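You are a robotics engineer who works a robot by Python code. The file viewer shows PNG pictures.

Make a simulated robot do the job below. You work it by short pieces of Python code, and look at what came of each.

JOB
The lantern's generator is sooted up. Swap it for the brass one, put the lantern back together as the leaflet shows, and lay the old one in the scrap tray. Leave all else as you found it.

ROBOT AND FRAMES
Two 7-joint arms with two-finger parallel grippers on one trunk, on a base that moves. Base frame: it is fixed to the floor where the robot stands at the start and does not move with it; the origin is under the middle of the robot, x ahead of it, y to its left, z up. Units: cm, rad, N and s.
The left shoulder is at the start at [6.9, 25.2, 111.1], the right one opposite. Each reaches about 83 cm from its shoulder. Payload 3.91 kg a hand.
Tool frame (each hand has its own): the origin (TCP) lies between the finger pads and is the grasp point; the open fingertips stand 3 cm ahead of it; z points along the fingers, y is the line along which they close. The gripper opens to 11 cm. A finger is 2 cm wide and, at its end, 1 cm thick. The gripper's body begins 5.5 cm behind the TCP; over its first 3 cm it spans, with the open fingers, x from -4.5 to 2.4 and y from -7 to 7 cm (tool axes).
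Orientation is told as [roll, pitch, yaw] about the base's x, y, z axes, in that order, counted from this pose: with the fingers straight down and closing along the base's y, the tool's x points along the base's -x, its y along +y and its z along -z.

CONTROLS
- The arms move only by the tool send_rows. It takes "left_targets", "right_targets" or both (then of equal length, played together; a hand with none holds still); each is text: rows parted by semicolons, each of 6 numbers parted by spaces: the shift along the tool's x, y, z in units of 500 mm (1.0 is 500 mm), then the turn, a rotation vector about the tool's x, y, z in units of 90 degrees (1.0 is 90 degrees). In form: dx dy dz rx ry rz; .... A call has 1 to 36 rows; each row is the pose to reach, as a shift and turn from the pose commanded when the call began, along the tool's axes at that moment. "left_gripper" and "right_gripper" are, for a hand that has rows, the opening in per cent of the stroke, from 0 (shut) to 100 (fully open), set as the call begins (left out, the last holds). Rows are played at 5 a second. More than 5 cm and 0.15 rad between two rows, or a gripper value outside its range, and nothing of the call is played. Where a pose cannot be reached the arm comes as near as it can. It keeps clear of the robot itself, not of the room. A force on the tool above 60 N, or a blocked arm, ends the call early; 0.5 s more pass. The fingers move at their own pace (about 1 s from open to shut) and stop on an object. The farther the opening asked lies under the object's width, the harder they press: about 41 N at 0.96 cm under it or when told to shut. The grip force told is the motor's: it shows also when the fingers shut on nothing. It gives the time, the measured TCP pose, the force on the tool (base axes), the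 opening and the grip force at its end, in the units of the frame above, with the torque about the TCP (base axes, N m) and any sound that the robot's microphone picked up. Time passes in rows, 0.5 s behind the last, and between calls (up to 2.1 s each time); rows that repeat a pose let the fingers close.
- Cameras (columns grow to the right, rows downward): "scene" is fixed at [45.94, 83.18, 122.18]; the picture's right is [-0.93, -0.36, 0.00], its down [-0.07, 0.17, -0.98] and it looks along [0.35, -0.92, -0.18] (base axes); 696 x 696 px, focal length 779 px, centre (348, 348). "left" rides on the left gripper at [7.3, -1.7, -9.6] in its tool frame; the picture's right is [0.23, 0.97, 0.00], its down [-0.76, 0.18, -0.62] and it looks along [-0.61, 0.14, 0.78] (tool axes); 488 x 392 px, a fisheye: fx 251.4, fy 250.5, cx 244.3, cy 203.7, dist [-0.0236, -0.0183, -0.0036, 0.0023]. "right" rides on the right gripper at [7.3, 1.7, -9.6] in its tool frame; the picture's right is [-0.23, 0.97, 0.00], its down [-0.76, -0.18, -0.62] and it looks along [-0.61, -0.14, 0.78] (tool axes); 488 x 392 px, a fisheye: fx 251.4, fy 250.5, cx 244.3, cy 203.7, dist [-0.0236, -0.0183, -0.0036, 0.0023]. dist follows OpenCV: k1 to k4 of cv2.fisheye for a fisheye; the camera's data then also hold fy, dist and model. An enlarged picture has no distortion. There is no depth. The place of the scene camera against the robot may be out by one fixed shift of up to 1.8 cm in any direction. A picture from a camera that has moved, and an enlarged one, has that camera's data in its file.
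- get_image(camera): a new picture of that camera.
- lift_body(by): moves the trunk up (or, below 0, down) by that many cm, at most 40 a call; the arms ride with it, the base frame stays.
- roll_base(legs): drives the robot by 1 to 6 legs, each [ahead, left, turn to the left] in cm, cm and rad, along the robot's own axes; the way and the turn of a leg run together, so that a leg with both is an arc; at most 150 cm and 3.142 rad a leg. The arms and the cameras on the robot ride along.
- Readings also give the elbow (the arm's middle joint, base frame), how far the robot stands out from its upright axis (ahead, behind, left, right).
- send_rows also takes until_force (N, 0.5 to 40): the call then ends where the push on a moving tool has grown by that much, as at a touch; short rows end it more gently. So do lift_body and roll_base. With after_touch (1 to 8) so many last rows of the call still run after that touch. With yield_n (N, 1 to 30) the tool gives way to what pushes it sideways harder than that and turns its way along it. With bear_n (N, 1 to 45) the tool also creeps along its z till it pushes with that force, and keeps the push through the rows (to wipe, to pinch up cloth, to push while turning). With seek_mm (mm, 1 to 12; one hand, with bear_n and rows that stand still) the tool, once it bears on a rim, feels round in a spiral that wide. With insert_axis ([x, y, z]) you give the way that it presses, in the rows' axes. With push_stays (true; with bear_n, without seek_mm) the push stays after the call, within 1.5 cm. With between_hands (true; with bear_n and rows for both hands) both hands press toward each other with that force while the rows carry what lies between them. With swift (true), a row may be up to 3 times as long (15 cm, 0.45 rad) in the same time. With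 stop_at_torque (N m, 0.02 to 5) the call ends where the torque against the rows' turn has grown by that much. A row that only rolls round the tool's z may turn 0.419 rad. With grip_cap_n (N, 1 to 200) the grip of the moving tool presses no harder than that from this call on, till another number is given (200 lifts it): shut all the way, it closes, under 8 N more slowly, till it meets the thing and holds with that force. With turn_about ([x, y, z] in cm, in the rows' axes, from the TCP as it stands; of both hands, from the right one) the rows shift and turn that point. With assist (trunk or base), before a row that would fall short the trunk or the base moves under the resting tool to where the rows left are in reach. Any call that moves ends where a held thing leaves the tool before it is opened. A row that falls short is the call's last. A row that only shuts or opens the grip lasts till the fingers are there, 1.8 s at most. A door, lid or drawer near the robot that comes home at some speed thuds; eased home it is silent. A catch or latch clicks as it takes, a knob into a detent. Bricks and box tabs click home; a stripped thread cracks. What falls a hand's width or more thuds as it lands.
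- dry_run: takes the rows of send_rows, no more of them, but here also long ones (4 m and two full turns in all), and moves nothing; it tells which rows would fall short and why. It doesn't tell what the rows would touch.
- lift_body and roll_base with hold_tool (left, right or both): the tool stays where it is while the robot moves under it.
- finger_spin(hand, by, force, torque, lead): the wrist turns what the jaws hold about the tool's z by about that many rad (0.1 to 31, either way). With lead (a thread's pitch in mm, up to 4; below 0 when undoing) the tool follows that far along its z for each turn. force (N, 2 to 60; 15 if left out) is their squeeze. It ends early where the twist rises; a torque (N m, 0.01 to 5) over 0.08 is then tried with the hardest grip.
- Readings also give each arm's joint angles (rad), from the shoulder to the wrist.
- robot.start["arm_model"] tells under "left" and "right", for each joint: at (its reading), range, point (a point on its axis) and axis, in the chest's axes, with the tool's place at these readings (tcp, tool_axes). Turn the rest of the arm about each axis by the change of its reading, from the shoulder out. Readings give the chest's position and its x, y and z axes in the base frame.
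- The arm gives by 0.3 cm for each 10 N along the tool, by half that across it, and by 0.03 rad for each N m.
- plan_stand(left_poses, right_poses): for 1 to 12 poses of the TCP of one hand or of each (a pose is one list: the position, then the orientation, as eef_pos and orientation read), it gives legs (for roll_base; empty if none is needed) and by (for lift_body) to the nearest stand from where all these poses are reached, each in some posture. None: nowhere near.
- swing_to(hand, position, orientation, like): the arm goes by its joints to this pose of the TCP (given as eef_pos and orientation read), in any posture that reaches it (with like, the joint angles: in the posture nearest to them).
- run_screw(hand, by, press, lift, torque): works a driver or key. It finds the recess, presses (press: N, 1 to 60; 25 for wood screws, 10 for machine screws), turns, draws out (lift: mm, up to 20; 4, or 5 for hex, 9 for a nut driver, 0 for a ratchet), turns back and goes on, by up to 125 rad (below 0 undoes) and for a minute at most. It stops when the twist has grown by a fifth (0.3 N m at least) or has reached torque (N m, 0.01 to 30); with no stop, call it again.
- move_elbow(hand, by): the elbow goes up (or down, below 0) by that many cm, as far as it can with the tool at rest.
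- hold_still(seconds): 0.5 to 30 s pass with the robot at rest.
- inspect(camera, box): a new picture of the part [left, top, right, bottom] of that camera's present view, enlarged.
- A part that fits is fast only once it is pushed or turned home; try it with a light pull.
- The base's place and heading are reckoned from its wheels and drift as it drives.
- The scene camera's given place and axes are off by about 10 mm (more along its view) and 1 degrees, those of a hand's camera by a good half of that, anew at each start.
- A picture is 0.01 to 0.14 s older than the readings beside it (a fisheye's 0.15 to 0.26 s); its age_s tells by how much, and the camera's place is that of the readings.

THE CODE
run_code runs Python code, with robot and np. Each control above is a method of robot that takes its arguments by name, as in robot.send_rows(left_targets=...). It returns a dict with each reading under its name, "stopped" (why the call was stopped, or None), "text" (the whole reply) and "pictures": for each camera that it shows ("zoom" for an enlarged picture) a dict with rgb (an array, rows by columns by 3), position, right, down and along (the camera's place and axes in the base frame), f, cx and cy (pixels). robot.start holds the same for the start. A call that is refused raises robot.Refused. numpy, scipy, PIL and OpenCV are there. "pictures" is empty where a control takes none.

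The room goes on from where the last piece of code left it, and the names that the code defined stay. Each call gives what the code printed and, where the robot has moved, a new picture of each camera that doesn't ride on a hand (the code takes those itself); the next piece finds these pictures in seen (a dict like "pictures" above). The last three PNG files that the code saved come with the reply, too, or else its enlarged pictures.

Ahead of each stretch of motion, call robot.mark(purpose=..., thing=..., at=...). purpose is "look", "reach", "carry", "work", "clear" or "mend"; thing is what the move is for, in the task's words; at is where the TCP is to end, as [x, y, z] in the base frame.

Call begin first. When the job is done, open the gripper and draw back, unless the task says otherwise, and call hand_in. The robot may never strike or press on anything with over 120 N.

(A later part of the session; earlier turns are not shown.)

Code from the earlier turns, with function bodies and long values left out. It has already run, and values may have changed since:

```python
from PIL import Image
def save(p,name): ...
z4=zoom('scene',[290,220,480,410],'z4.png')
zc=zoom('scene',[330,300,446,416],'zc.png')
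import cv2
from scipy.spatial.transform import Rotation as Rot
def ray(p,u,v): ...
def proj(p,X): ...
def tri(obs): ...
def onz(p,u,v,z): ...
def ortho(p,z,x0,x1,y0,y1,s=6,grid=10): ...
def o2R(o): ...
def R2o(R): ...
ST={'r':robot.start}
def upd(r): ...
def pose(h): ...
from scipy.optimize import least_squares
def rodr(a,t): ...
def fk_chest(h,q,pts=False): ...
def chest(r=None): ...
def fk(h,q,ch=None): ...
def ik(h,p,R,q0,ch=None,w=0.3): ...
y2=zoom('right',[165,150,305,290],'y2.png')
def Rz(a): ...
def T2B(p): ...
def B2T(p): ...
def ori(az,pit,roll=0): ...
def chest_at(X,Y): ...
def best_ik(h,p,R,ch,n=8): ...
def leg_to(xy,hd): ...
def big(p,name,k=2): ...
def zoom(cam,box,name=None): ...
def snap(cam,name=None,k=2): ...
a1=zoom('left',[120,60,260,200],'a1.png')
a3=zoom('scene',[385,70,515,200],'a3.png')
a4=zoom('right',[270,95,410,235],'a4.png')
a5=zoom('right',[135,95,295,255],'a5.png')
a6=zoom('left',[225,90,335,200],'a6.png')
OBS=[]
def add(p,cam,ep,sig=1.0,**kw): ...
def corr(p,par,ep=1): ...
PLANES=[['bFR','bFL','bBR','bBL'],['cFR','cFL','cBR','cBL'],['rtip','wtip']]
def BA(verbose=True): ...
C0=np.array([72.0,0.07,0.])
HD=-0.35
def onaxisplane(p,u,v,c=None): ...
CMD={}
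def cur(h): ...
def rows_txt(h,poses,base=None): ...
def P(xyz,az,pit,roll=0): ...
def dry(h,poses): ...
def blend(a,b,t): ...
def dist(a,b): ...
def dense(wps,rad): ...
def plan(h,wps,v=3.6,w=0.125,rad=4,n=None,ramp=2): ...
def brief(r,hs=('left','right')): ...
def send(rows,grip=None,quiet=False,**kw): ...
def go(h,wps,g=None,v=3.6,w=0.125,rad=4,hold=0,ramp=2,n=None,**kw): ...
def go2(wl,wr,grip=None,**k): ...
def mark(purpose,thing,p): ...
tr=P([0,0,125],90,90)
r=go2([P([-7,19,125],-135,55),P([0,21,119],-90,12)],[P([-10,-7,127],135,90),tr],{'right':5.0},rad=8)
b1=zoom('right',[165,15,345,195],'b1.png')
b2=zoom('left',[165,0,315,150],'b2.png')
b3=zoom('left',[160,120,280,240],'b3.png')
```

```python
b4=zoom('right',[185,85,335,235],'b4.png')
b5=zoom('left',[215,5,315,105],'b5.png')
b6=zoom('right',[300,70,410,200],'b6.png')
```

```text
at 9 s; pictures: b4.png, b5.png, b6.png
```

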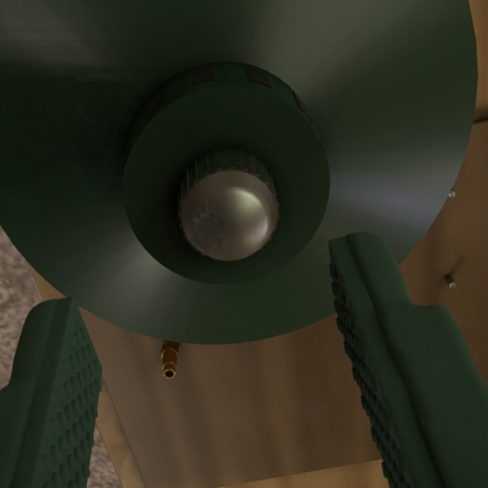

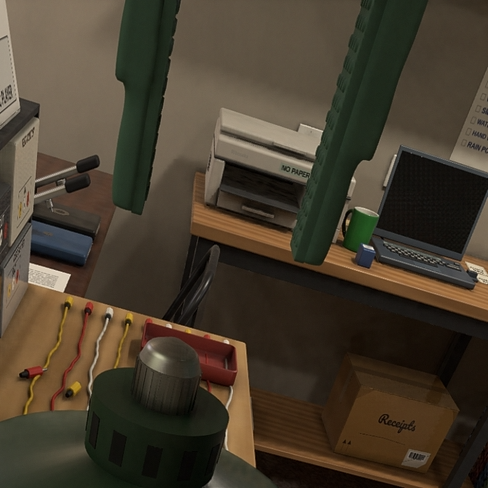

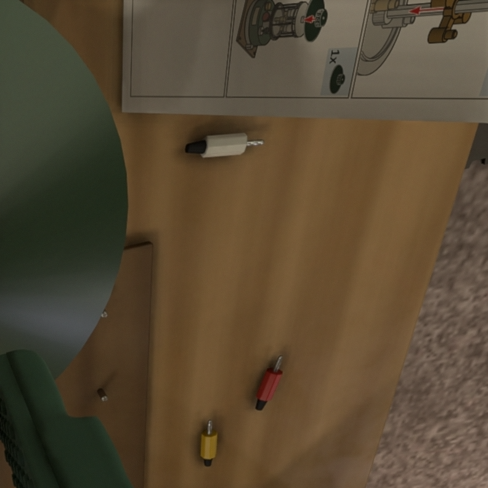

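```python
add(b1,'right',1,bFL=(91,149),bBL=(305,83))
add(b4,'right',1,gtop=(169.5,373.5),pin3=(451,194),pin2=(452,284))
add(b6,'right',1,cBL=(152,243),w2=(263,143),r2=(280,357),y2=(210,421))
add(b3,'left',1,1.5,fill=(339,376),pin3=(33,137),pin2=(62,67),pin1=(87,8),cFL=(473,283))
add(a5,'right',1,pin3=(421,372),pin2=(348.5,384),pin1=(278,396),y2=(319,444),r2=(373,465))
add(y2,'right',0,pin3=(337,371),pin2=(259,364),pin1=(180,358))
add(a4,'right',1,w2=(102,453))
add(z4,'scene',1,2,nuttop=(366,50)); add(b5,'left',1,2,nuttop=(169,343)); add(b4,'right',1,4,nuttop=(229,228))
PAR,LM=BA()
def circ(c,r,z,n=90):
    t=np.linspace(0,2*np.pi,n); return np.stack([c[0]+r*np.cos(t),c[1]+r*np.sin(t),np.full(n,z)],1)
def overlay(p,name,curves=(),pts=(),k=2,gam=1.0,crop=None):
    im=np.asarray(p['rgb']).astype(float); im=(255*(im/255)**gam).astype(np.uint8)
    im=cv2.resize(im,None,fx=k,fy=k,interpolation=cv2.INTER_CUBIC); q=corr(p,PAR)
    for c in curves:
        for w in (proj(q,c)+0.5)*k-0.5: cv2.circle(im,(int(round(w[0])),int(round(w[1]))),1,(255,255,0),-1)
    for X in pts:
        w=(proj(q,X)[0]+0.5)*k-0.5; cv2.drawMarker(im,(int(round(w[0])),int(round(w[1]))),(255,0,255),cv2.MARKER_CROSS,9,1)
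    if crop: im=im[crop[1]*k:crop[3]*k,crop[0]*k:crop[2]*k]
    Image.fromarray(im).save(name)
def tips(h,ps=None,op=None):
    p,R=ps or pose(h); op=op or ST['r'][h+'_opening']
    return [p+R@np.array([x,s*op/2,3]) for s in (1,-1) for x in (1,-1)]
cs=[circ(C0,7.8,112.15),circ(C0,2.72,116.4),circ(C0,1.26,117.75,30)]
overlay(b4,'o1.png',cs,tips('right'),gam=0.7); overlay(b2,'o2.png',cs,tips('right'),gam=0.7); overlay(b5,'o3.png',cs,tips('right'),gam=0.7)
```

```text
left [0.0007, -0.0048, -0.0054, 0.0514, 0.5249, -0.5407]
right [0.0025, 0.0051, 0.0093, -0.2916, -0.0746, -0.3861]
scene [0.0017, 0.002, -0.0271, 0.4254, 0.6384, -0.4929]
base [0.0524, -0.0356, 0.0071]
bBL [83.23  4.82 87.51] [0.11 0.1  0.13] T [ 8.92  8.32 87.51]
bBR [ 77.36 -11.18  87.5 ] [0.11 0.1  0.13] T [ 8.89 -8.73 87.5 ]
bFL [67.21 10.73 87.51] [0.08 0.09 0.12] T [-8.16  8.37 87.51]
bFR [61.32 -5.3  87.5 ] [0.06 0.08 0.12] T [-8.19 -8.71 87.5 ]
cBL [ 84.77 -17.58  86.97] [0.1  0.12 0.14] T [ 18.05 -12.2   86.97]
cBR [ 74.62 -45.46  86.97] [0.19 0.2  0.14] T [ 18.07 -41.87  86.97]
cFL [54.6  -6.58 86.98] [0.07 0.09 0.14] T [-14.06 -12.21  86.98]
cFR [ 44.47 -34.32  86.97] [0.13 0.14 0.14] T [-14.07 -41.75  86.97]
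fill [69.62  5.58 96.37] [0.06 0.09 0.1 ] T [-4.13  4.36 96.37]
gtop [ 56.16 -20.67  90.37] [0.08 0.09 0.13] T [ -7.77 -24.91  90.37]
nuttop [ 72.37  -0.28 118.46] [0.07 0.14 0.08] T [  0.47  -0.2  118.46]
peg [ 64.6  -14.29  88.46] [0.07 0.09 0.13] T [ -2.03 -16.03  88.46]
pin1 [ 74.85 -33.71  88.32] [0.12 0.16 0.18] T [ 14.26 -30.75  88.32]
pin2 [ 77.38 -26.8   88.36] [0.09 0.14 0.16] T [ 14.27 -23.39  88.36]
pin3 [ 79.88 -19.9   88.47] [0.08 0.12 0.15] T [ 14.25 -16.06  88.47]
pump [66.02 -3.07 98.75] [0.06 0.08 0.1 ] T [-4.54 -5.   98.75]
r2 [ 90.38 -31.83  87.15] [0.15 0.23 0.26] T [ 28.21 -23.66  87.15]
ring [ 72.39 -40.85  88.26] [0.13 0.18 0.17] T [ 14.4  -38.31  88.26]
rtip [72.88 22.06 86.91] [0.11 0.11 0.14] T [-6.71 20.95 86.91]
w2 [ 92.93 -15.29  86.8 ] [0.17 0.18 0.34] T [24.93 -7.25 86.8 ]
wtip [77.33 16.54 86.91] [0.11 0.1  0.14] T [-0.64 17.3  86.91]
y2 [ 84.13 -34.97  87.01] [0.14 0.23 0.26] T [ 23.41 -28.75  87.01]
at 9 s; pictures: o1.png, o2.png, o3.png
```

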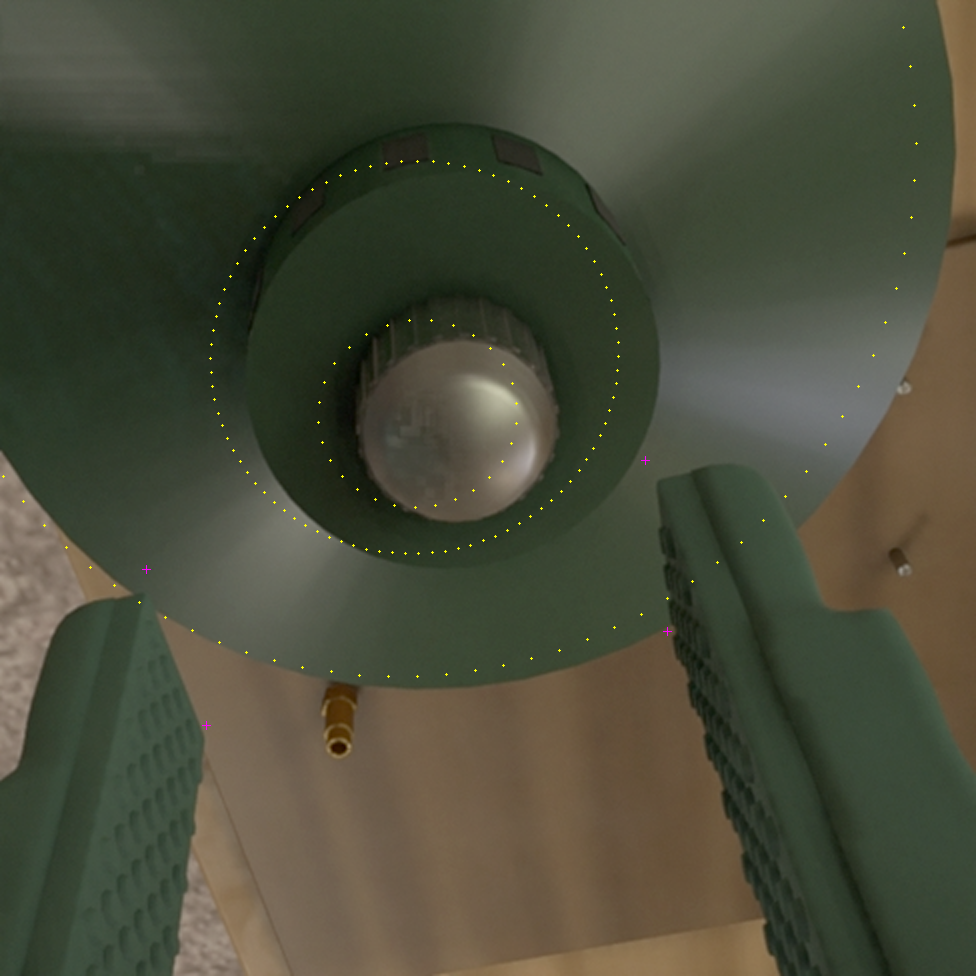

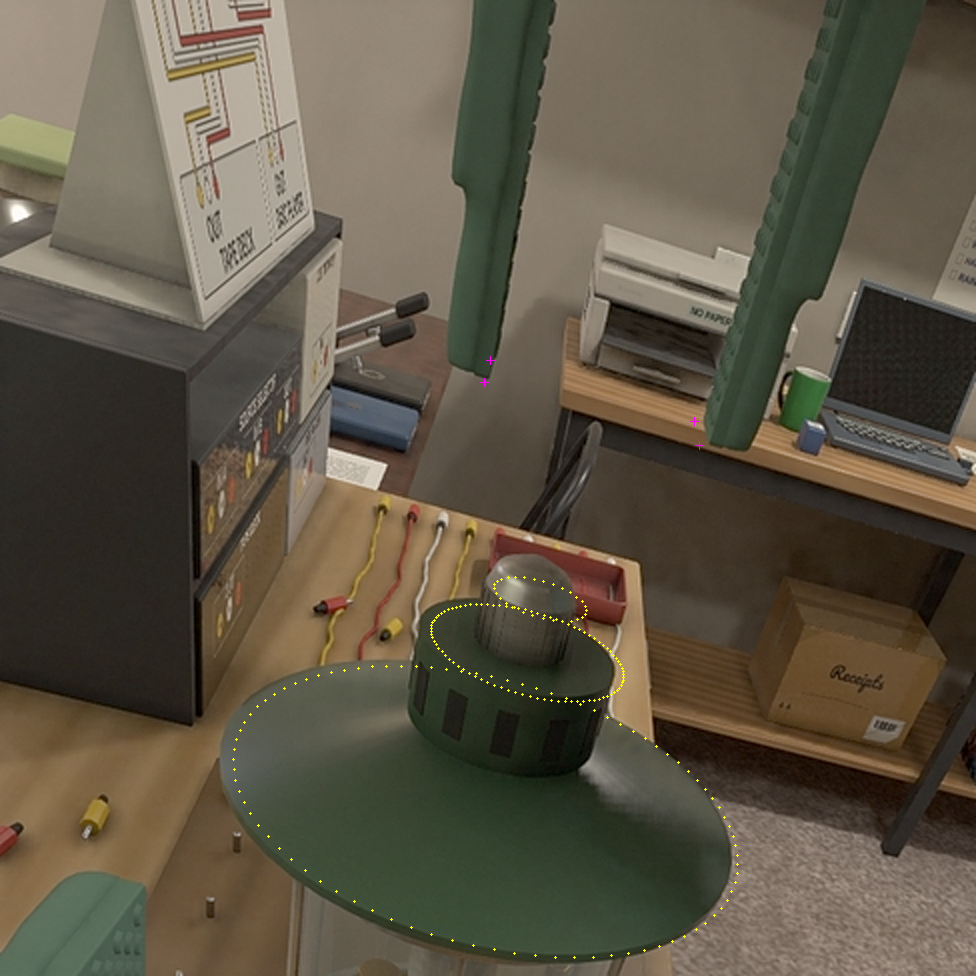

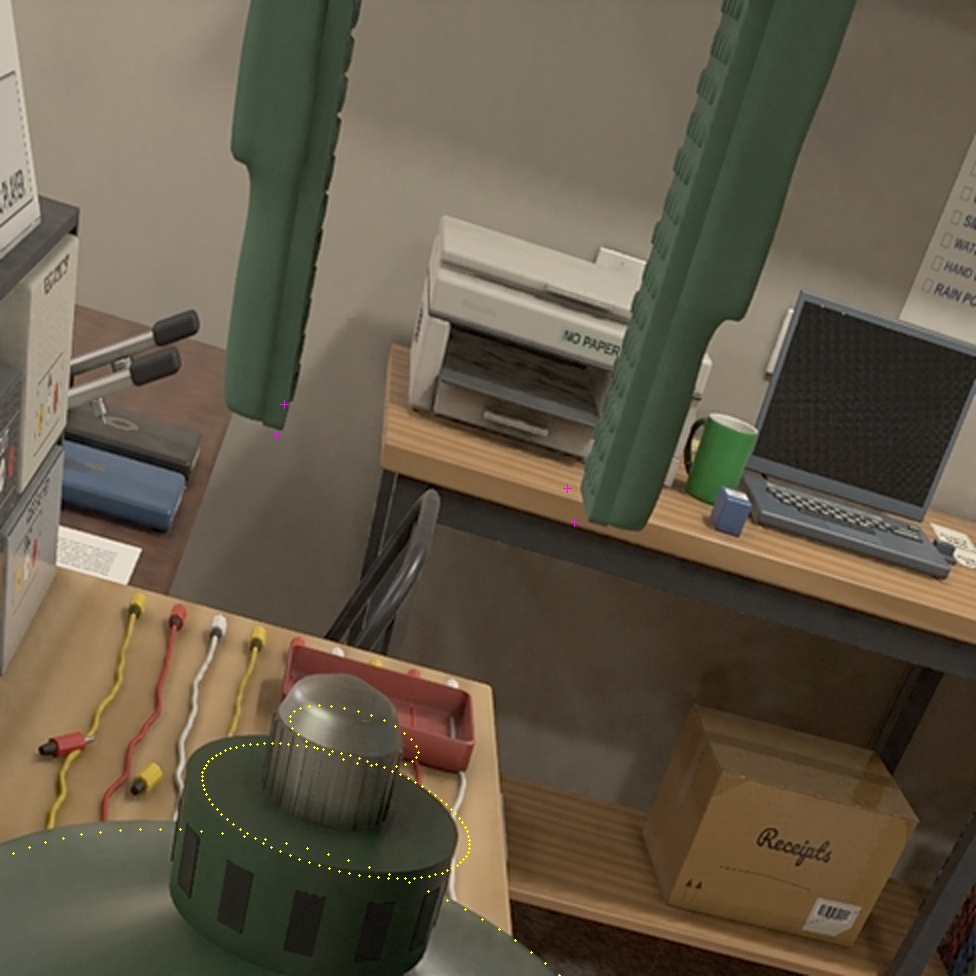

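```python
from scipy.ndimage import map_coordinates, gaussian_filter
FING=[]
def addf(p,ps,op,lst,sig=2):
    for sx,sy,u,v in lst: FING.append((p,ps,op,sx,sy,u,v,sig))
addf(b4,b4['tcp'],5.06,[(1,-1,70.3,296.3),(-1,-1,102.3,370),(1,1,328.3,241)],2.5)
addf(b5,b4['tcp'],5.06,[(1,1,141,214),(1,-1,294.3,260.3),(-1,-1,291.3,245)],2.5)
addf(a1,a1['tcp'],11.0,[(1,-1,189,291),(-1,-1,189,359)],2.5)
addf(a6,a6['tcp'],11.0,[(1,1,459,363),(-1,1,405,459)],3)
addf(a4,a4['tcp'],11.03,[(1,1,195,213),(-1,1,194,283)],2.5)
addf(a5,a5['tcp'],11.03,[(1,-1,107,276),(-1,-1,142,341)],2.5)
addf(a3,a1['tcp'],11.0,[(-1,-1,482,592),(1,-1,586,594),(1,1,203,562)],5)
def edges(p,c,r,z,a0,a1_,n=30,win=6,thr=3):
    q=corr(p,PAR); im=gaussian_filter(255*(np.asarray(p['rgb'])/255.)**0.7,(0.8,0.8,0)); H,W=im.shape[:2]; out=[]
    for a in np.radians(np.linspace(a0,a1_,n))+HD:
        f=lambda a: proj(q,[c[0]+r*np.cos(a),c[1]+r*np.sin(a),z])[0]
        u=f(a); t=f(a+0.01)-f(a-0.01); t/=np.linalg.norm(t); nn=np.array([t[1],-t[0]])
        if not(win+3<u[0]<W-win-3 and win+3<u[1]<H-win-3): continue
        s=np.arange(-win,win+.01,0.25); g=0
        for k in (-2,0,2):
            xy=u+k*t+s[:,None]*nn
            g=g+np.stack([map_coordinates(im[...,ch],[xy[:,1],xy[:,0]],order=3,prefilter=False) for ch in range(3)],1)/3
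        d=np.linalg.norm(np.gradient(g,0.25,axis=0),axis=1); i=np.argmax(d)
        if 1<i<len(s)-2 and d[i]>thr: out.append(u+s[i]*nn)
    return np.array(out)
CIRC=[]  # (pic,name,uvs,sigma_cm)
CG={'hoodrim':[72.35,-0.27,7.85,112.1],'cap':[72.35,-0.27,2.73,116.35]}
def BA(verbose=True):
    names=sorted({o[1] for o in OBS}); X0={}
    for n in names:
        ob=[(o[0],o[2],o[3]) for o in OBS if o[1]==n]
        X0[n]=LM[n] if n in LM else (tri(ob)[0] if len(ob)>1 else onz(*ob[0],87))
    pics=[]
    for o in OBS:
        if not any(o[0] is p for p,_ in pics): pics.append((o[0],o[5]))
    idx=[[i for i,o in enumerate(OBS) if o[0] is p] for p,_ in pics]
    key=lambda p:(p['cam'],)+tuple(np.round(p['position'],1))
    keys=sorted({key(p) for p in [o[0] for o in OBS+CIRC+FING] if p['cam']!='scene'})
    cn=sorted({c[1] for c in CIRC}); n1=24+3*len(names); n2=n1+4*len(cn)
    def unpack(x):
        par={'left':x[0:6],'right':x[6:12],'scene':x[12:18],'base':x[18:21],'fing':x[21:24]}
        X={n:x[24+3*i:27+3*i] for i,n in enumerate(names)}
        G={n:x[n1+4*i:n1+4*i+4] for i,n in enumerate(cn)}
        return par,X,G,x[n2:].reshape(-1,6)
    def res(x,det=False):
        par,X,G,E=unpack(x); out=[]; D=[]
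        def cq(p,ep=1):
            pp=dict(par)
            if p['cam']!='scene': pp[p['cam']]=par[p['cam']]+E[keys.index(key(p))]
            return corr(p,pp,ep)
        for (p,ep),ii in zip(pics,idx):
            uv=proj(cq(p,ep),[X[OBS[i][1]] for i in ii])
            for i,w in zip(ii,uv):
                e=(w-np.array(OBS[i][2:4]))/OBS[i][4]; out+=list(e); D.append((p['cam'],ep,OBS[i][1],e))
        f=par['fing']
        for p,ps,op,sx,sy,u,v,s in FING:
            e=(proj(cq(p),ps[0]+ps[1]@np.array([sx*(1+f[0]),sy*(op/2+f[1]),3+f[2]]))[0]-[u,v])/s; out+=list(e); D.append((p['cam'],1,'fing',e))
        for p,n,uv,s in CIRC:
            q=cq(p); g=G[n]; d=np.stack([(uv[:,0]-q['cx'])/q['f'],(uv[:,1]-q['cy'])/q['f'],np.ones(len(uv))],1)@np.array([q['right'],q['down'],q['along']])
            Y=q['position']+d*((g[3]-q['position'][2])/d[:,2])[:,None]; rr=Y[:,:2]-g[:2]; rn=np.linalg.norm(rr,axis=1); u=rr/rn[:,None]
            k=np.sqrt(1+((u*d[:,:2]).sum(1)/d[:,2])**2)
            e=(rn-g[2])/k/s; out+=list(e); D.append((p['cam'],1,n,np.array([np.median(np.abs(e))*2])))
        for c in ['left','right']: out+=list(par[c][:3]/0.008)+list(par[c][3:]/0.4)
        out+=list(par['scene'][:3]/0.015)+list(par['scene'][3:]/1.3)+list(par['base']/[0.6,0.6,0.012])+list((f-[0,0.08,0])/[0.1,0.05,0.1])
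        out+=list((E/[0.001,0.001,0.001,0.02,0.02,0.02]).ravel())
        for pl_ in PLANES:
            z=[X[n][2] for n in pl_]; out+=list((z-np.mean(z))/0.02)
        ctr=(X['bFR']+X['bFL']+X['bBR']+X['bBL'])[:2]/4
        for n in cn: out+=list((G[n][:2]-ctr)/0.08)
        return D if det else np.array(out)
    x0=np.concatenate([PAR['left'],PAR['right'],PAR['scene'],PAR['base'],PAR.get('fing',np.zeros(3))]+[X0[n] for n in names]+[CG[n] for n in cn]+[np.zeros(6*len(keys))])
    s=least_squares(res,x0,loss='soft_l1',f_scale=1.5,x_scale='jac',max_nfev=25)
    par,X,G,E=unpack(s.x); sd=np.sqrt(np.diag(np.linalg.inv(s.jac.T@s.jac))); CG.update(G)
    if verbose:
        for k in par: print(k,np.round(par[k],4).tolist())
        for i,n in enumerate(names): print(n,X[n],sd[24+3*i:27+3*i],'T',B2T(X[n]))
        for i,n in enumerate(cn): print(n,G[n],sd[n1+4*i:n1+4*i+4])
        for d in res(s.x,True):
            if np.abs(d[3]).max()>2: print('  big',d)
    return par,X
PAR,LM=BA(False)
cc=LM['nuttop']; print(cc)
e1=edges(b1,cc,7.85,112.1,-60,170,30,8); e2=edges(b2,cc,7.85,112.1,-40,200,24,6); e3=edges(b4,cc,2.73,116.35,-180,0,16,7,1.5)
for p,e,nm in [(b1,e1,'o1.png'),(b2,e2,'o2.png'),(b4,e3,'o3.png')]:
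    im=cv2.resize((255*(np.asarray(p['rgb'])/255.)**0.7).astype(np.uint8),None,fx=2,fy=2,interpolation=cv2.INTER_CUBIC)
    for w in e: cv2.circle(im,tuple(int(round(t*2+0.5)) for t in w),2,(255,0,255),-1)
    Image.fromarray(im).save(nm)
```

```text
[ 72.43  -0.25 118.41]
at 9 s; pictures: o1.png, o2.png, o3.png
```

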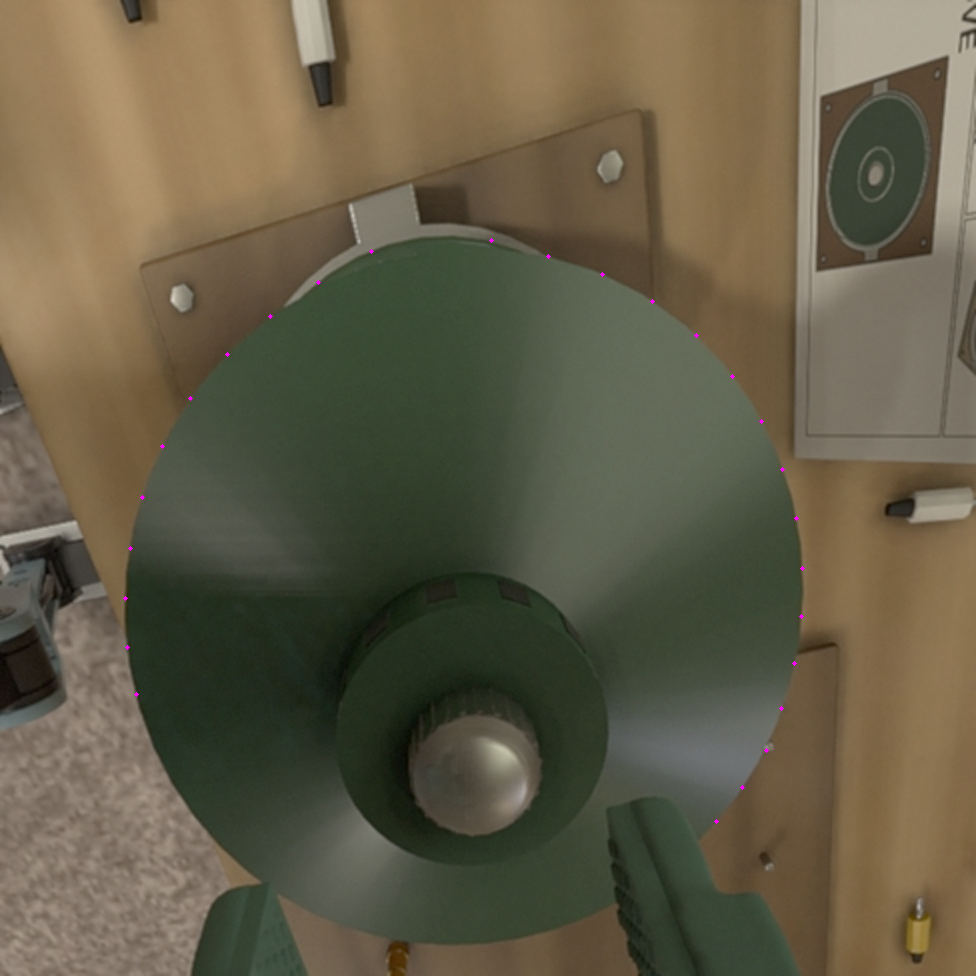

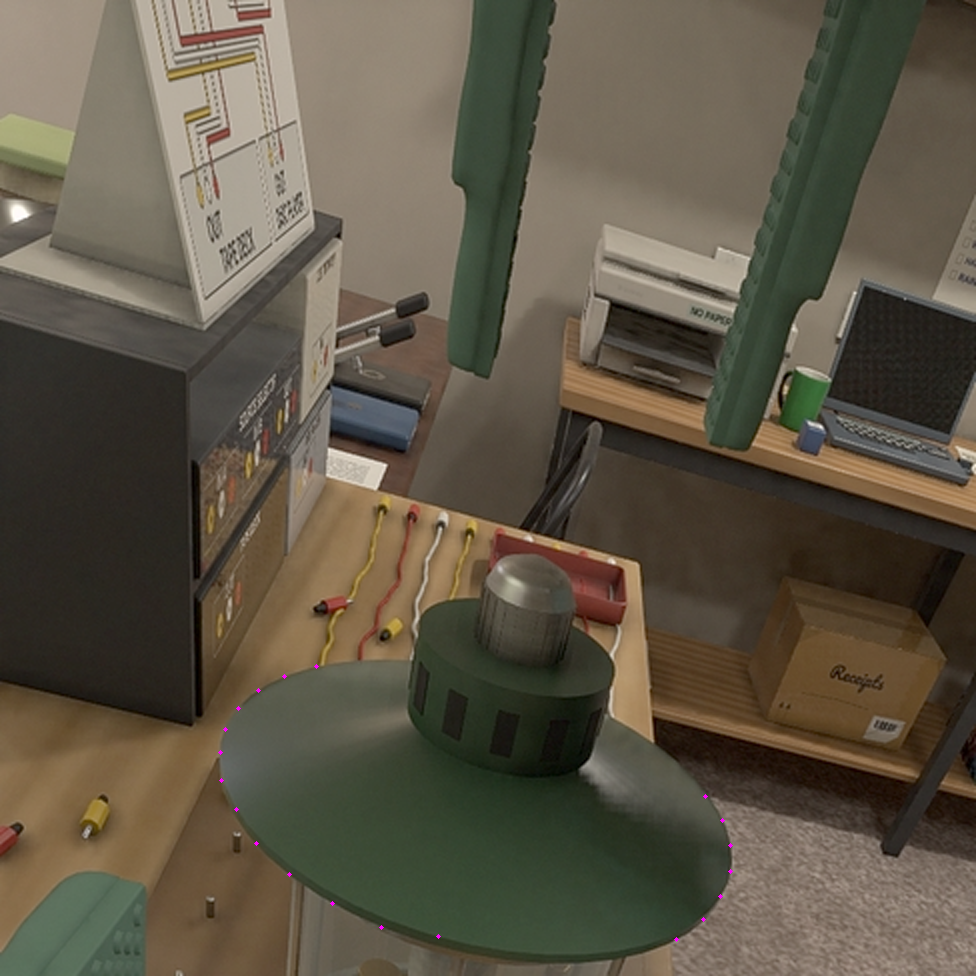

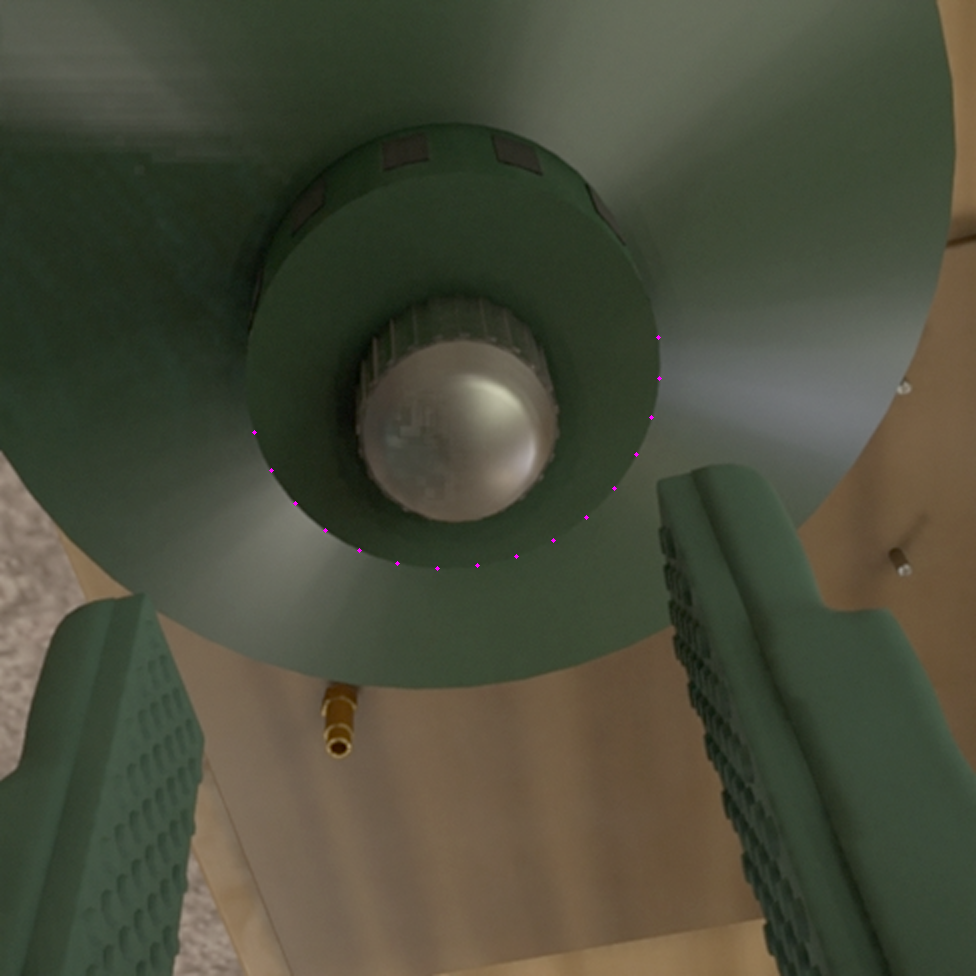

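```python
CIRC[:]=[(b1,'hoodrim',np.vstack([edges(b1,cc,7.85,112.2,-60,55,14,8),edges(b1,cc,7.85,112.2,135,215,10,8),edges(b1,cc,7.85,112.2,250,290,6,8)]),0.04),
 (b2,'hoodrim',np.vstack([edges(b2,cc,7.85,112.2,-60,-10,6,6),edges(b2,cc,7.85,112.2,185,225,6,6)]),0.05),
 (b4,'cap',e3,0.03),
 (b5,'cap',np.vstack([edges(b5,cc,2.73,116.35,-55,-5,5,5,1.5),edges(b5,cc,2.73,116.35,185,235,5,5,1.5),edges(b5,cc,2.73,116.35,30,150,8,4,0.8)]),0.04)]
print([len(c[2]) for c in CIRC])
PAR,LM=BA()
cc=CG['cap']
cs=[circ(CG['hoodrim'],*CG['hoodrim'][2:]),circ(cc,*cc[2:]),circ(cc,1.26,117.7,30)]
overlay(b4,'o1.png',cs,tips('right'),gam=0.7); overlay(b2,'o2.png',cs,tips('right'),gam=0.7); overlay(z4,'o3.png',cs,k=1,gam=0.7)
```

```text
[27, 11, 16, 18]
left [0.0008, -0.0023, -0.0053, -0.1215, 0.5775, -0.5738]
right [0.0009, 0.0071, 0.011, -0.4114, -0.2527, -0.3251]
scene [0.0008, 0.0014, -0.0267, 0.4232, 0.6421, -0.7452]
base [-0.0503, -0.1337, 0.0082]
fing [-0.0634, 0.0728, 0.0064]
bBL [83.31  4.83 87.35] [0.08 0.07 0.1 ] T [ 8.99  8.35 87.35]
bBR [ 77.45 -11.2   87.35] [0.09 0.08 0.1 ] T [ 8.99 -8.72 87.35]
bFL [67.25 10.74 87.35] [0.06 0.06 0.1 ] T [-8.12  8.39 87.35]
bFR [61.35 -5.32 87.34] [0.05 0.05 0.1 ] T [-8.16 -8.72 87.34]
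cBL [ 84.86 -17.62  86.8 ] [0.08 0.09 0.11] T [ 18.14 -12.21  86.8 ]
cBR [ 74.67 -45.54  86.81] [0.17 0.17 0.11] T [ 18.15 -41.93  86.81]
cFL [54.6  -6.61 86.81] [0.06 0.07 0.11] T [-14.05 -12.24  86.81]
cFR [ 44.45 -34.37  86.8 ] [0.09 0.12 0.11] T [-14.07 -41.8   86.8 ]
fill [69.68  5.53 96.23] [0.05 0.07 0.09] T [-4.05  4.33 96.23]
gtop [ 56.17 -20.72  90.21] [0.06 0.08 0.11] T [ -7.74 -24.95  90.21]
nuttop [ 72.44  -0.25 118.41] [0.06 0.11 0.08] T [  0.52  -0.15 118.41]
peg [ 64.64 -14.34  88.29] [0.05 0.08 0.11] T [ -1.98 -16.06  88.29]
pin1 [ 74.91 -33.78  88.16] [0.1  0.14 0.16] T [ 14.34 -30.8   88.16]
pin2 [ 77.45 -26.86  88.21] [0.07 0.11 0.14] T [ 14.35 -23.43  88.21]
pin3 [ 79.95 -19.94  88.33] [0.07 0.1  0.14] T [ 14.33 -16.07  88.33]
pump [66.05 -3.12 98.62] [0.06 0.07 0.09] T [-4.49 -5.04 98.62]
r2 [ 90.48 -31.91  87.02] [0.14 0.2  0.25] T [ 28.32 -23.71  87.02]
ring [ 72.46 -40.94  88.08] [0.1  0.15 0.14] T [ 14.5  -38.37  88.08]
rtip [72.94 22.1  86.76] [0.08 0.08 0.12] T [-6.67 21.02 86.76]
w2 [ 93.01 -15.31  86.68] [0.15 0.15 0.31] T [25.01 -7.24 86.68]
wtip [77.41 16.57 86.75] [0.08 0.07 0.12] T [-0.57 17.35 86.75]
y2 [ 84.21 -35.06  86.87] [0.12 0.2  0.24] T [ 23.52 -28.81  86.87]
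cap [ 72.34  -0.23   2.77 116.34] [0.03 0.04 0.02 0.05]
hoodrim [ 72.35  -0.21   7.88 112.13] [0.03 0.04 0.04 0.07]
  big ('right', 0, 'bFL', array([-2.34,  0.26]))
  big ('left', 1, 'fing', array([-0.44,  4.59]))
at 9 s; pictures: o1.png, o2.png, o3.png
```

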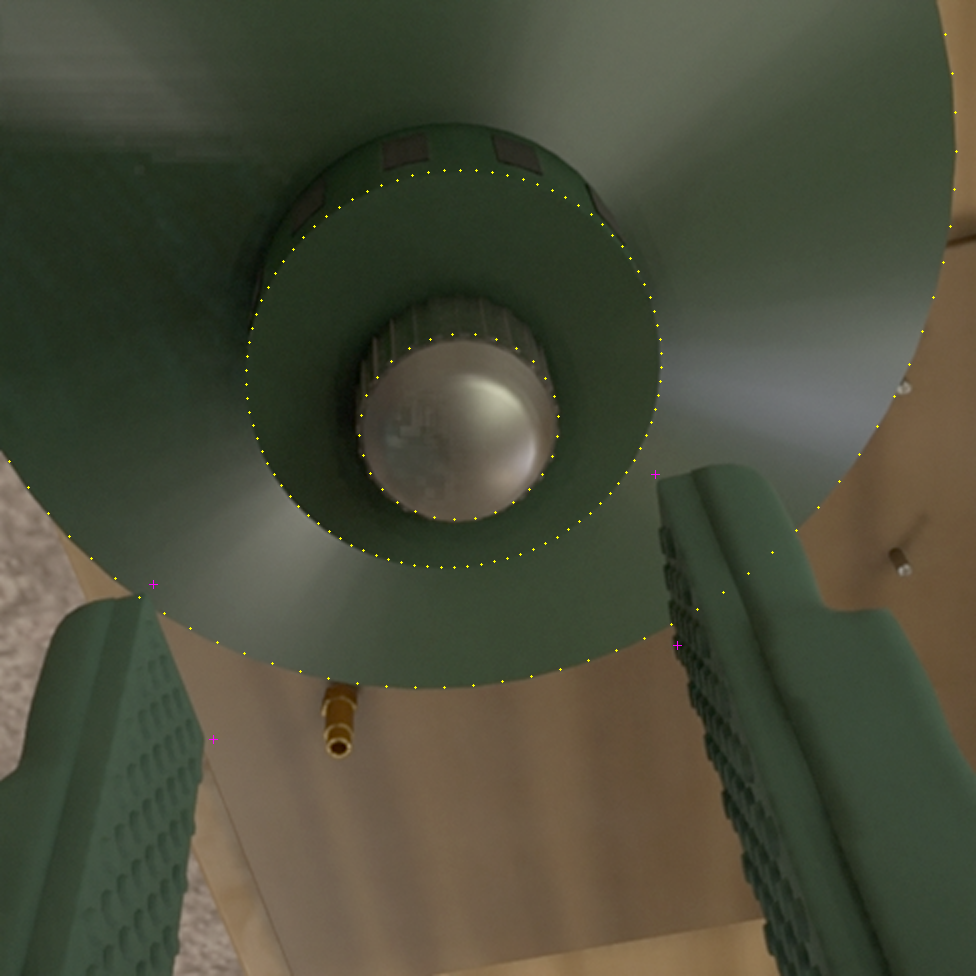

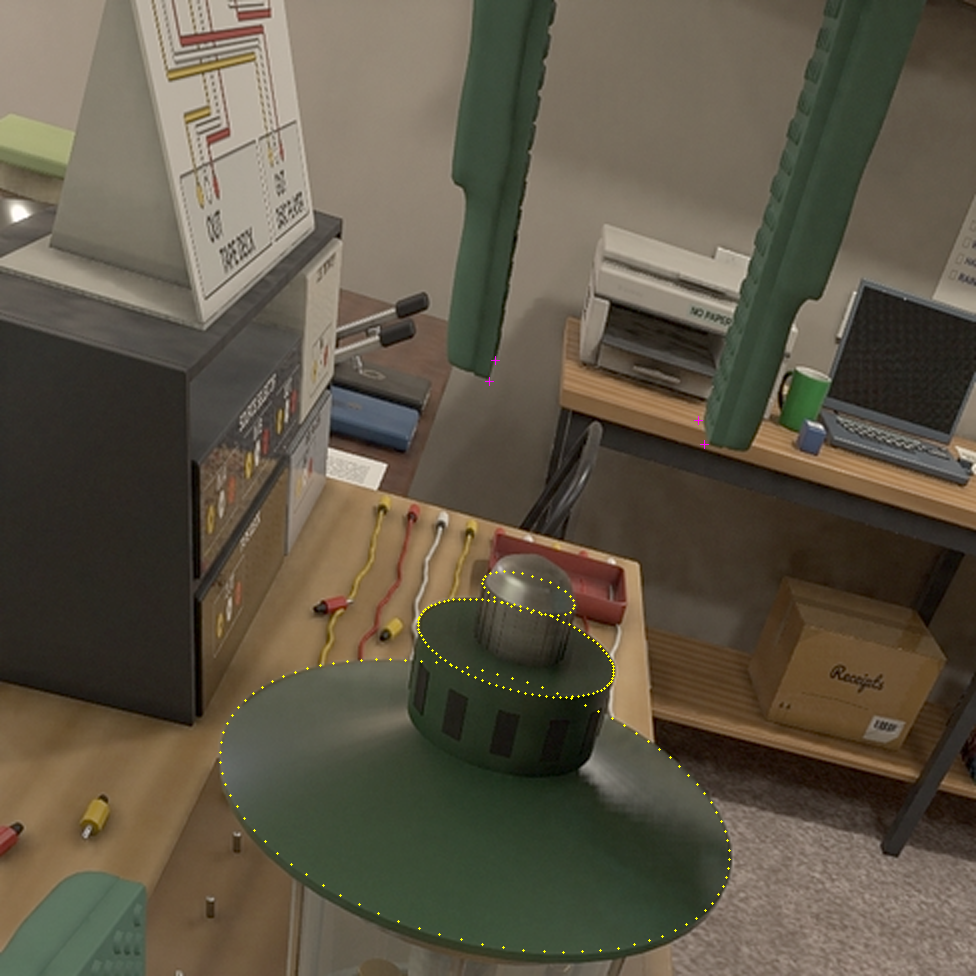

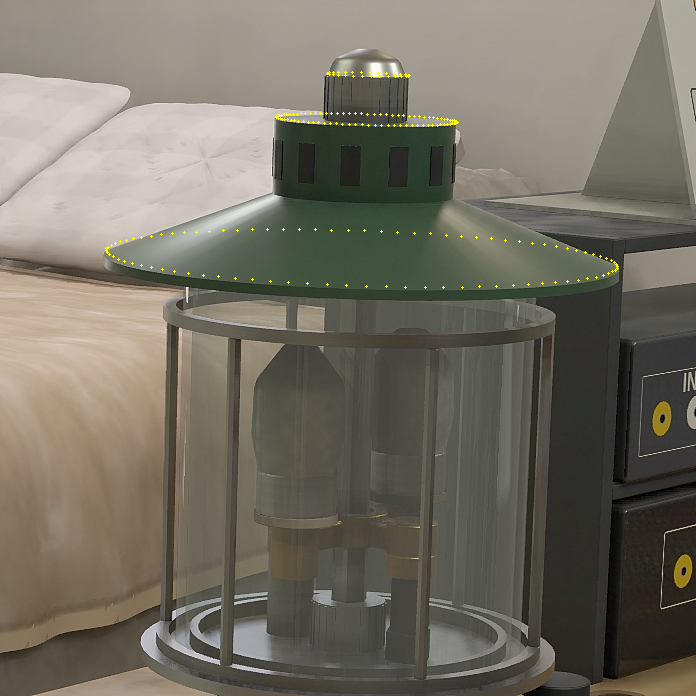

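```python
C0=np.array([72.34,-0.23,0.]); HD=-0.352
ZB=86.8; ZT=86.2
def comp(h,t,k=1.0):
    # aim so that the measured pose lands on t
    p,R=pose(h); c=cur(h)
    w=Rot.from_matrix(c[1]@R.T).as_rotvec()
    return (t[0]+k*(c[0]-p),Rot.from_rotvec(k*w).as_matrix()@t[1])
t=P([0,0,119.6],90,90)
mark('reach',"the lantern's top nut",t)
r=go('right',[comp('right',t)],g=3.6,v=1.6)
print(B2T(pose('right')[0]),Rot.from_matrix(pose('right')[1]@t[1].T).as_rotvec()*1000)
c1=zoom('left',[215,25,295,105],'c1.png'); c2=zoom('right',[195,110,315,230],'c2.png')
```

```text
t 10.6 stopped: None
  right T [  0.26  -0.07 119.5 ] err [ 0.08 -0.05  0.01] 0.009 F [0. 0. 1.] M [ 0.   -0.01 -0.02] open 3.53 grip 0.0 q [ 2.1   0.05 -1.72  1.15 -1.19  1.6  -0.48]
  > right joints allow a turn about the tool's z of: [3.84, -2.443]
[  0.26  -0.07 119.5 ] [-3.95 -4.94 -2.2 ]
at 11 s; pictures: scene, c1.png, c2.png
```

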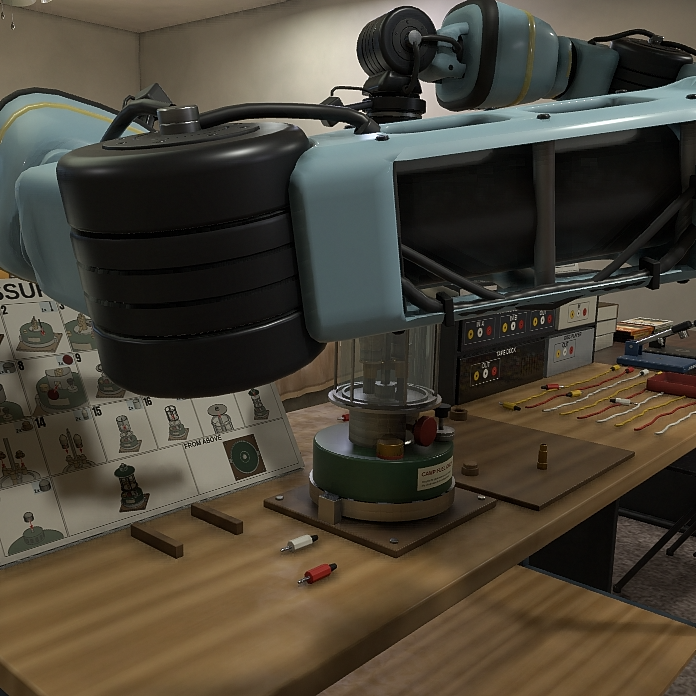

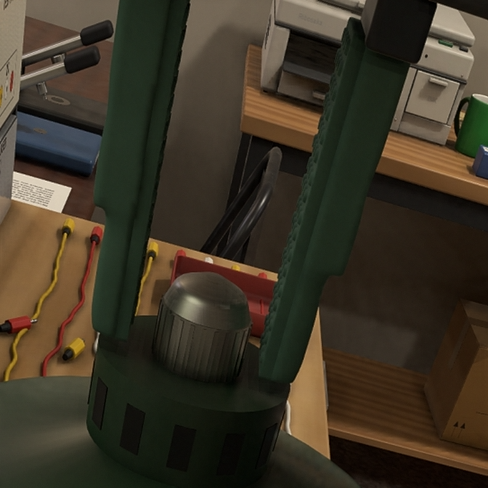

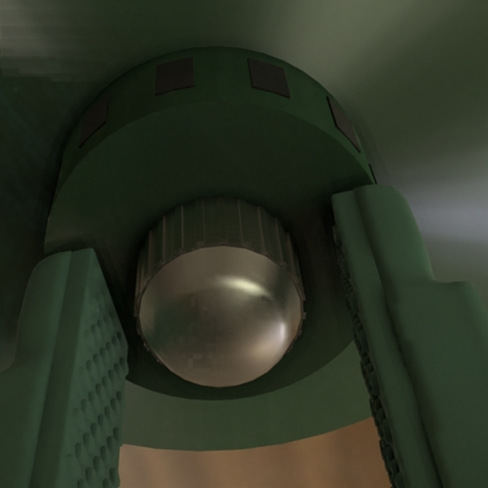

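```python
t=P([0,0,119.62],90,90)
mark('work',"the lantern's top nut",t)
r=send({'right':[t,t]},{'right':0},grip_cap_n=15)
print(Rot.from_matrix(pose('right')[1]@t[1].T).as_rotvec()*1000)
c1=zoom('left',[215,25,295,105],'c1.png'); c2=zoom('right',[195,110,315,230],'c2.png')
```

```text
t 11.4 stopped: None
  right T [ -0.02  -0.02 119.65] err [-0.02 -0.02  0.03] 0.008 F [1.33 1.02 0.1 ] M [-0.02 -0.07  0.01] open 2.51 grip 5.8 q [ 2.1   0.05 -1.72  1.16 -1.19  1.6  -0.48]
  > right joints allow a turn about the tool's z of: [3.665, -2.443]
[-1.82 -7.85 -0.21]
at 11 s; pictures: scene, c1.png, c2.png
```

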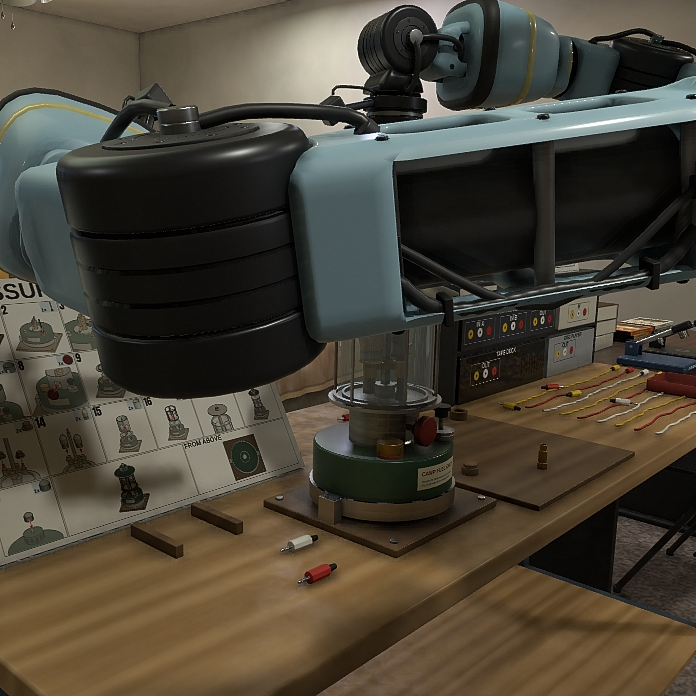

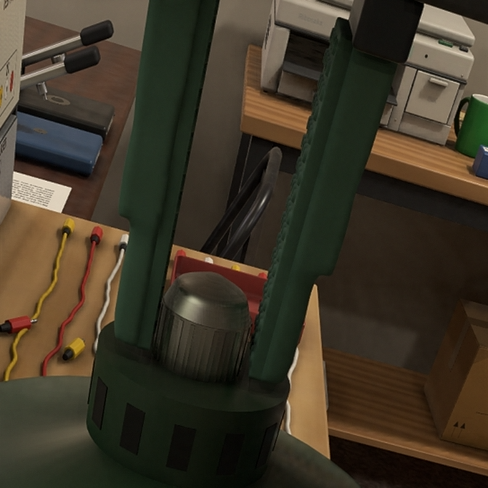

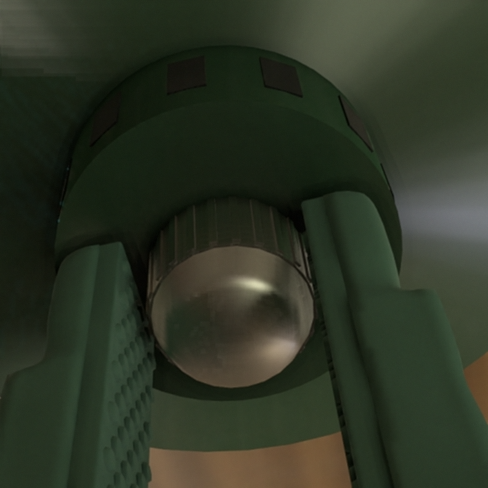

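```python
mark('work',"the lantern's top nut",P([0,0,120.3],90,90))
NUT0=pose('right')
r=upd(robot.finger_spin(hand='right',by=-22,force=22,lead=-1.5)); CMD.pop('right',None)
brief(r,('right',)); print(r['text'])
c1=zoom('left',[215,25,295,105],'c1.png'); c2=zoom('right',[195,110,315,230],'c2.png')
```

```text
t 81.6 stopped: None
  right T [ -0.07  -0.25 120.07]  F [ 0.2  -0.25  0.  ] M [-0.01 -0.03 -0.04] open 3.8 grip 0.1 q [ 1.93  0.04 -1.41  1.13 -1.46  1.81 -2.53]
  > left_mean force: [-0.29, 0.15, 0.05]
  > right_mean force: [-0.07, -0.04, -0.15]
  > fingers rolled: -17.802
  > strokes: 7
time_s: 81.6
left_eef_pos: [79.11, 19.78, 118.98]
left_orientation: [-0.001, 1.368, 1.219]
left_contact_force: [0.6, 0.2, 0.5]
left_mean force: [-0.29, 0.15, 0.05]
left_wrist_torque: [0.0, -0.02, 0.01]
left_opening: 11.0
left_grasp_force: 0.0
left_joint angles: [1.381, 1.018, -1.119, 1.513, 2.665, -1.175, 1.803]
left_elbow: [61.77, 56.57, 119.31]
right_eef_pos: [72.19, -0.44, 120.07]
right_orientation: [0.005, 0.011, 0.164]
right_contact_force: [0.1, -0.3, 0.0]
right_mean force: [-0.07, -0.04, -0.15]
right_wrist_torque: [-0.02, -0.02, -0.04]
right_opening: 3.8
right_grasp_force: 0.1
right_joint angles: [1.927, 0.042, -1.412, 1.131, -1.457, 1.806, -2.534]
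right_elbow: [48.97, -19.18, 131.9]
trunk travel left (down, up): [-50.4, 1.0]
robot x, y, heading: [25.23, 14.73, -0.343]
stands out: [56.1, 28.0, 59.4, 31.3]
chest position: [24.49, 14.85, 125.63]
chest axes: [[0.9272, -0.3348, -0.168], [0.3397, 0.9405, 0.0], [0.158, -0.0571, 0.9858]]
fingers rolled: -17.802
strokes: 7
at 82 s; pictures: scene, c1.png, c2.png
```

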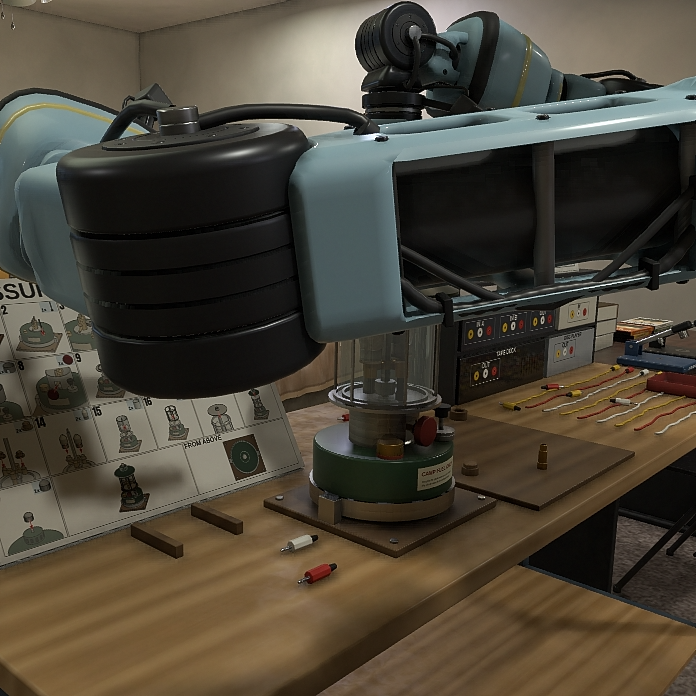

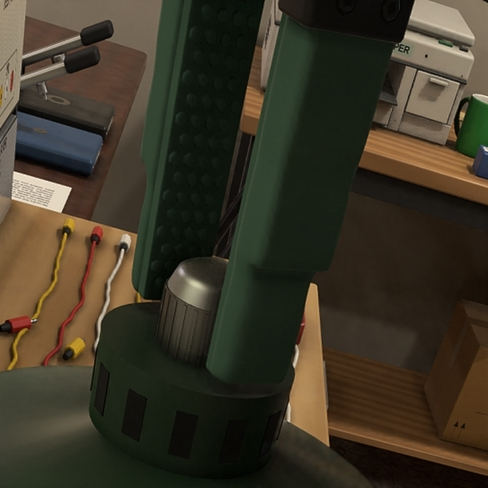

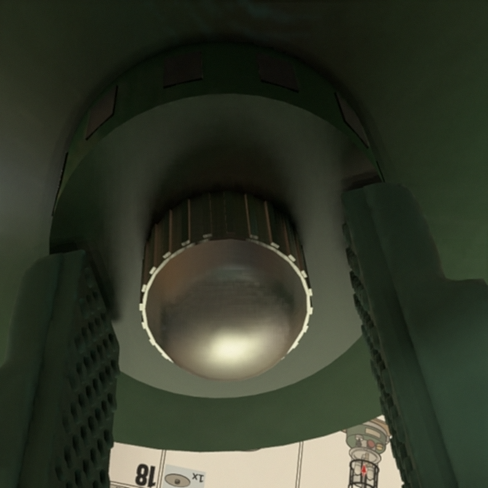

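```python
d1=zoom('scene',[330,300,446,416],'d1.png')
d2=zoom('left',[160,120,280,240])
d3=zoom('left',[165,0,315,150])
def side(ps,name,k=1,gam=0.75):
    im=np.hstack([np.asarray(p['rgb']) for p in ps]).astype(float); im=(255*(im/255)**gam).astype(np.uint8)
    if k!=1: im=cv2.resize(im,None,fx=k,fy=k,interpolation=cv2.INTER_CUBIC)
    Image.fromarray(im).save(name)
side([zc,d1],'d1.png'); side([b3,d2],'d2.png',1.5); side([b2,d3],'d3.png',1.5)
```

```text
at 82 s; pictures: d1.png, d2.png, d3.png
```

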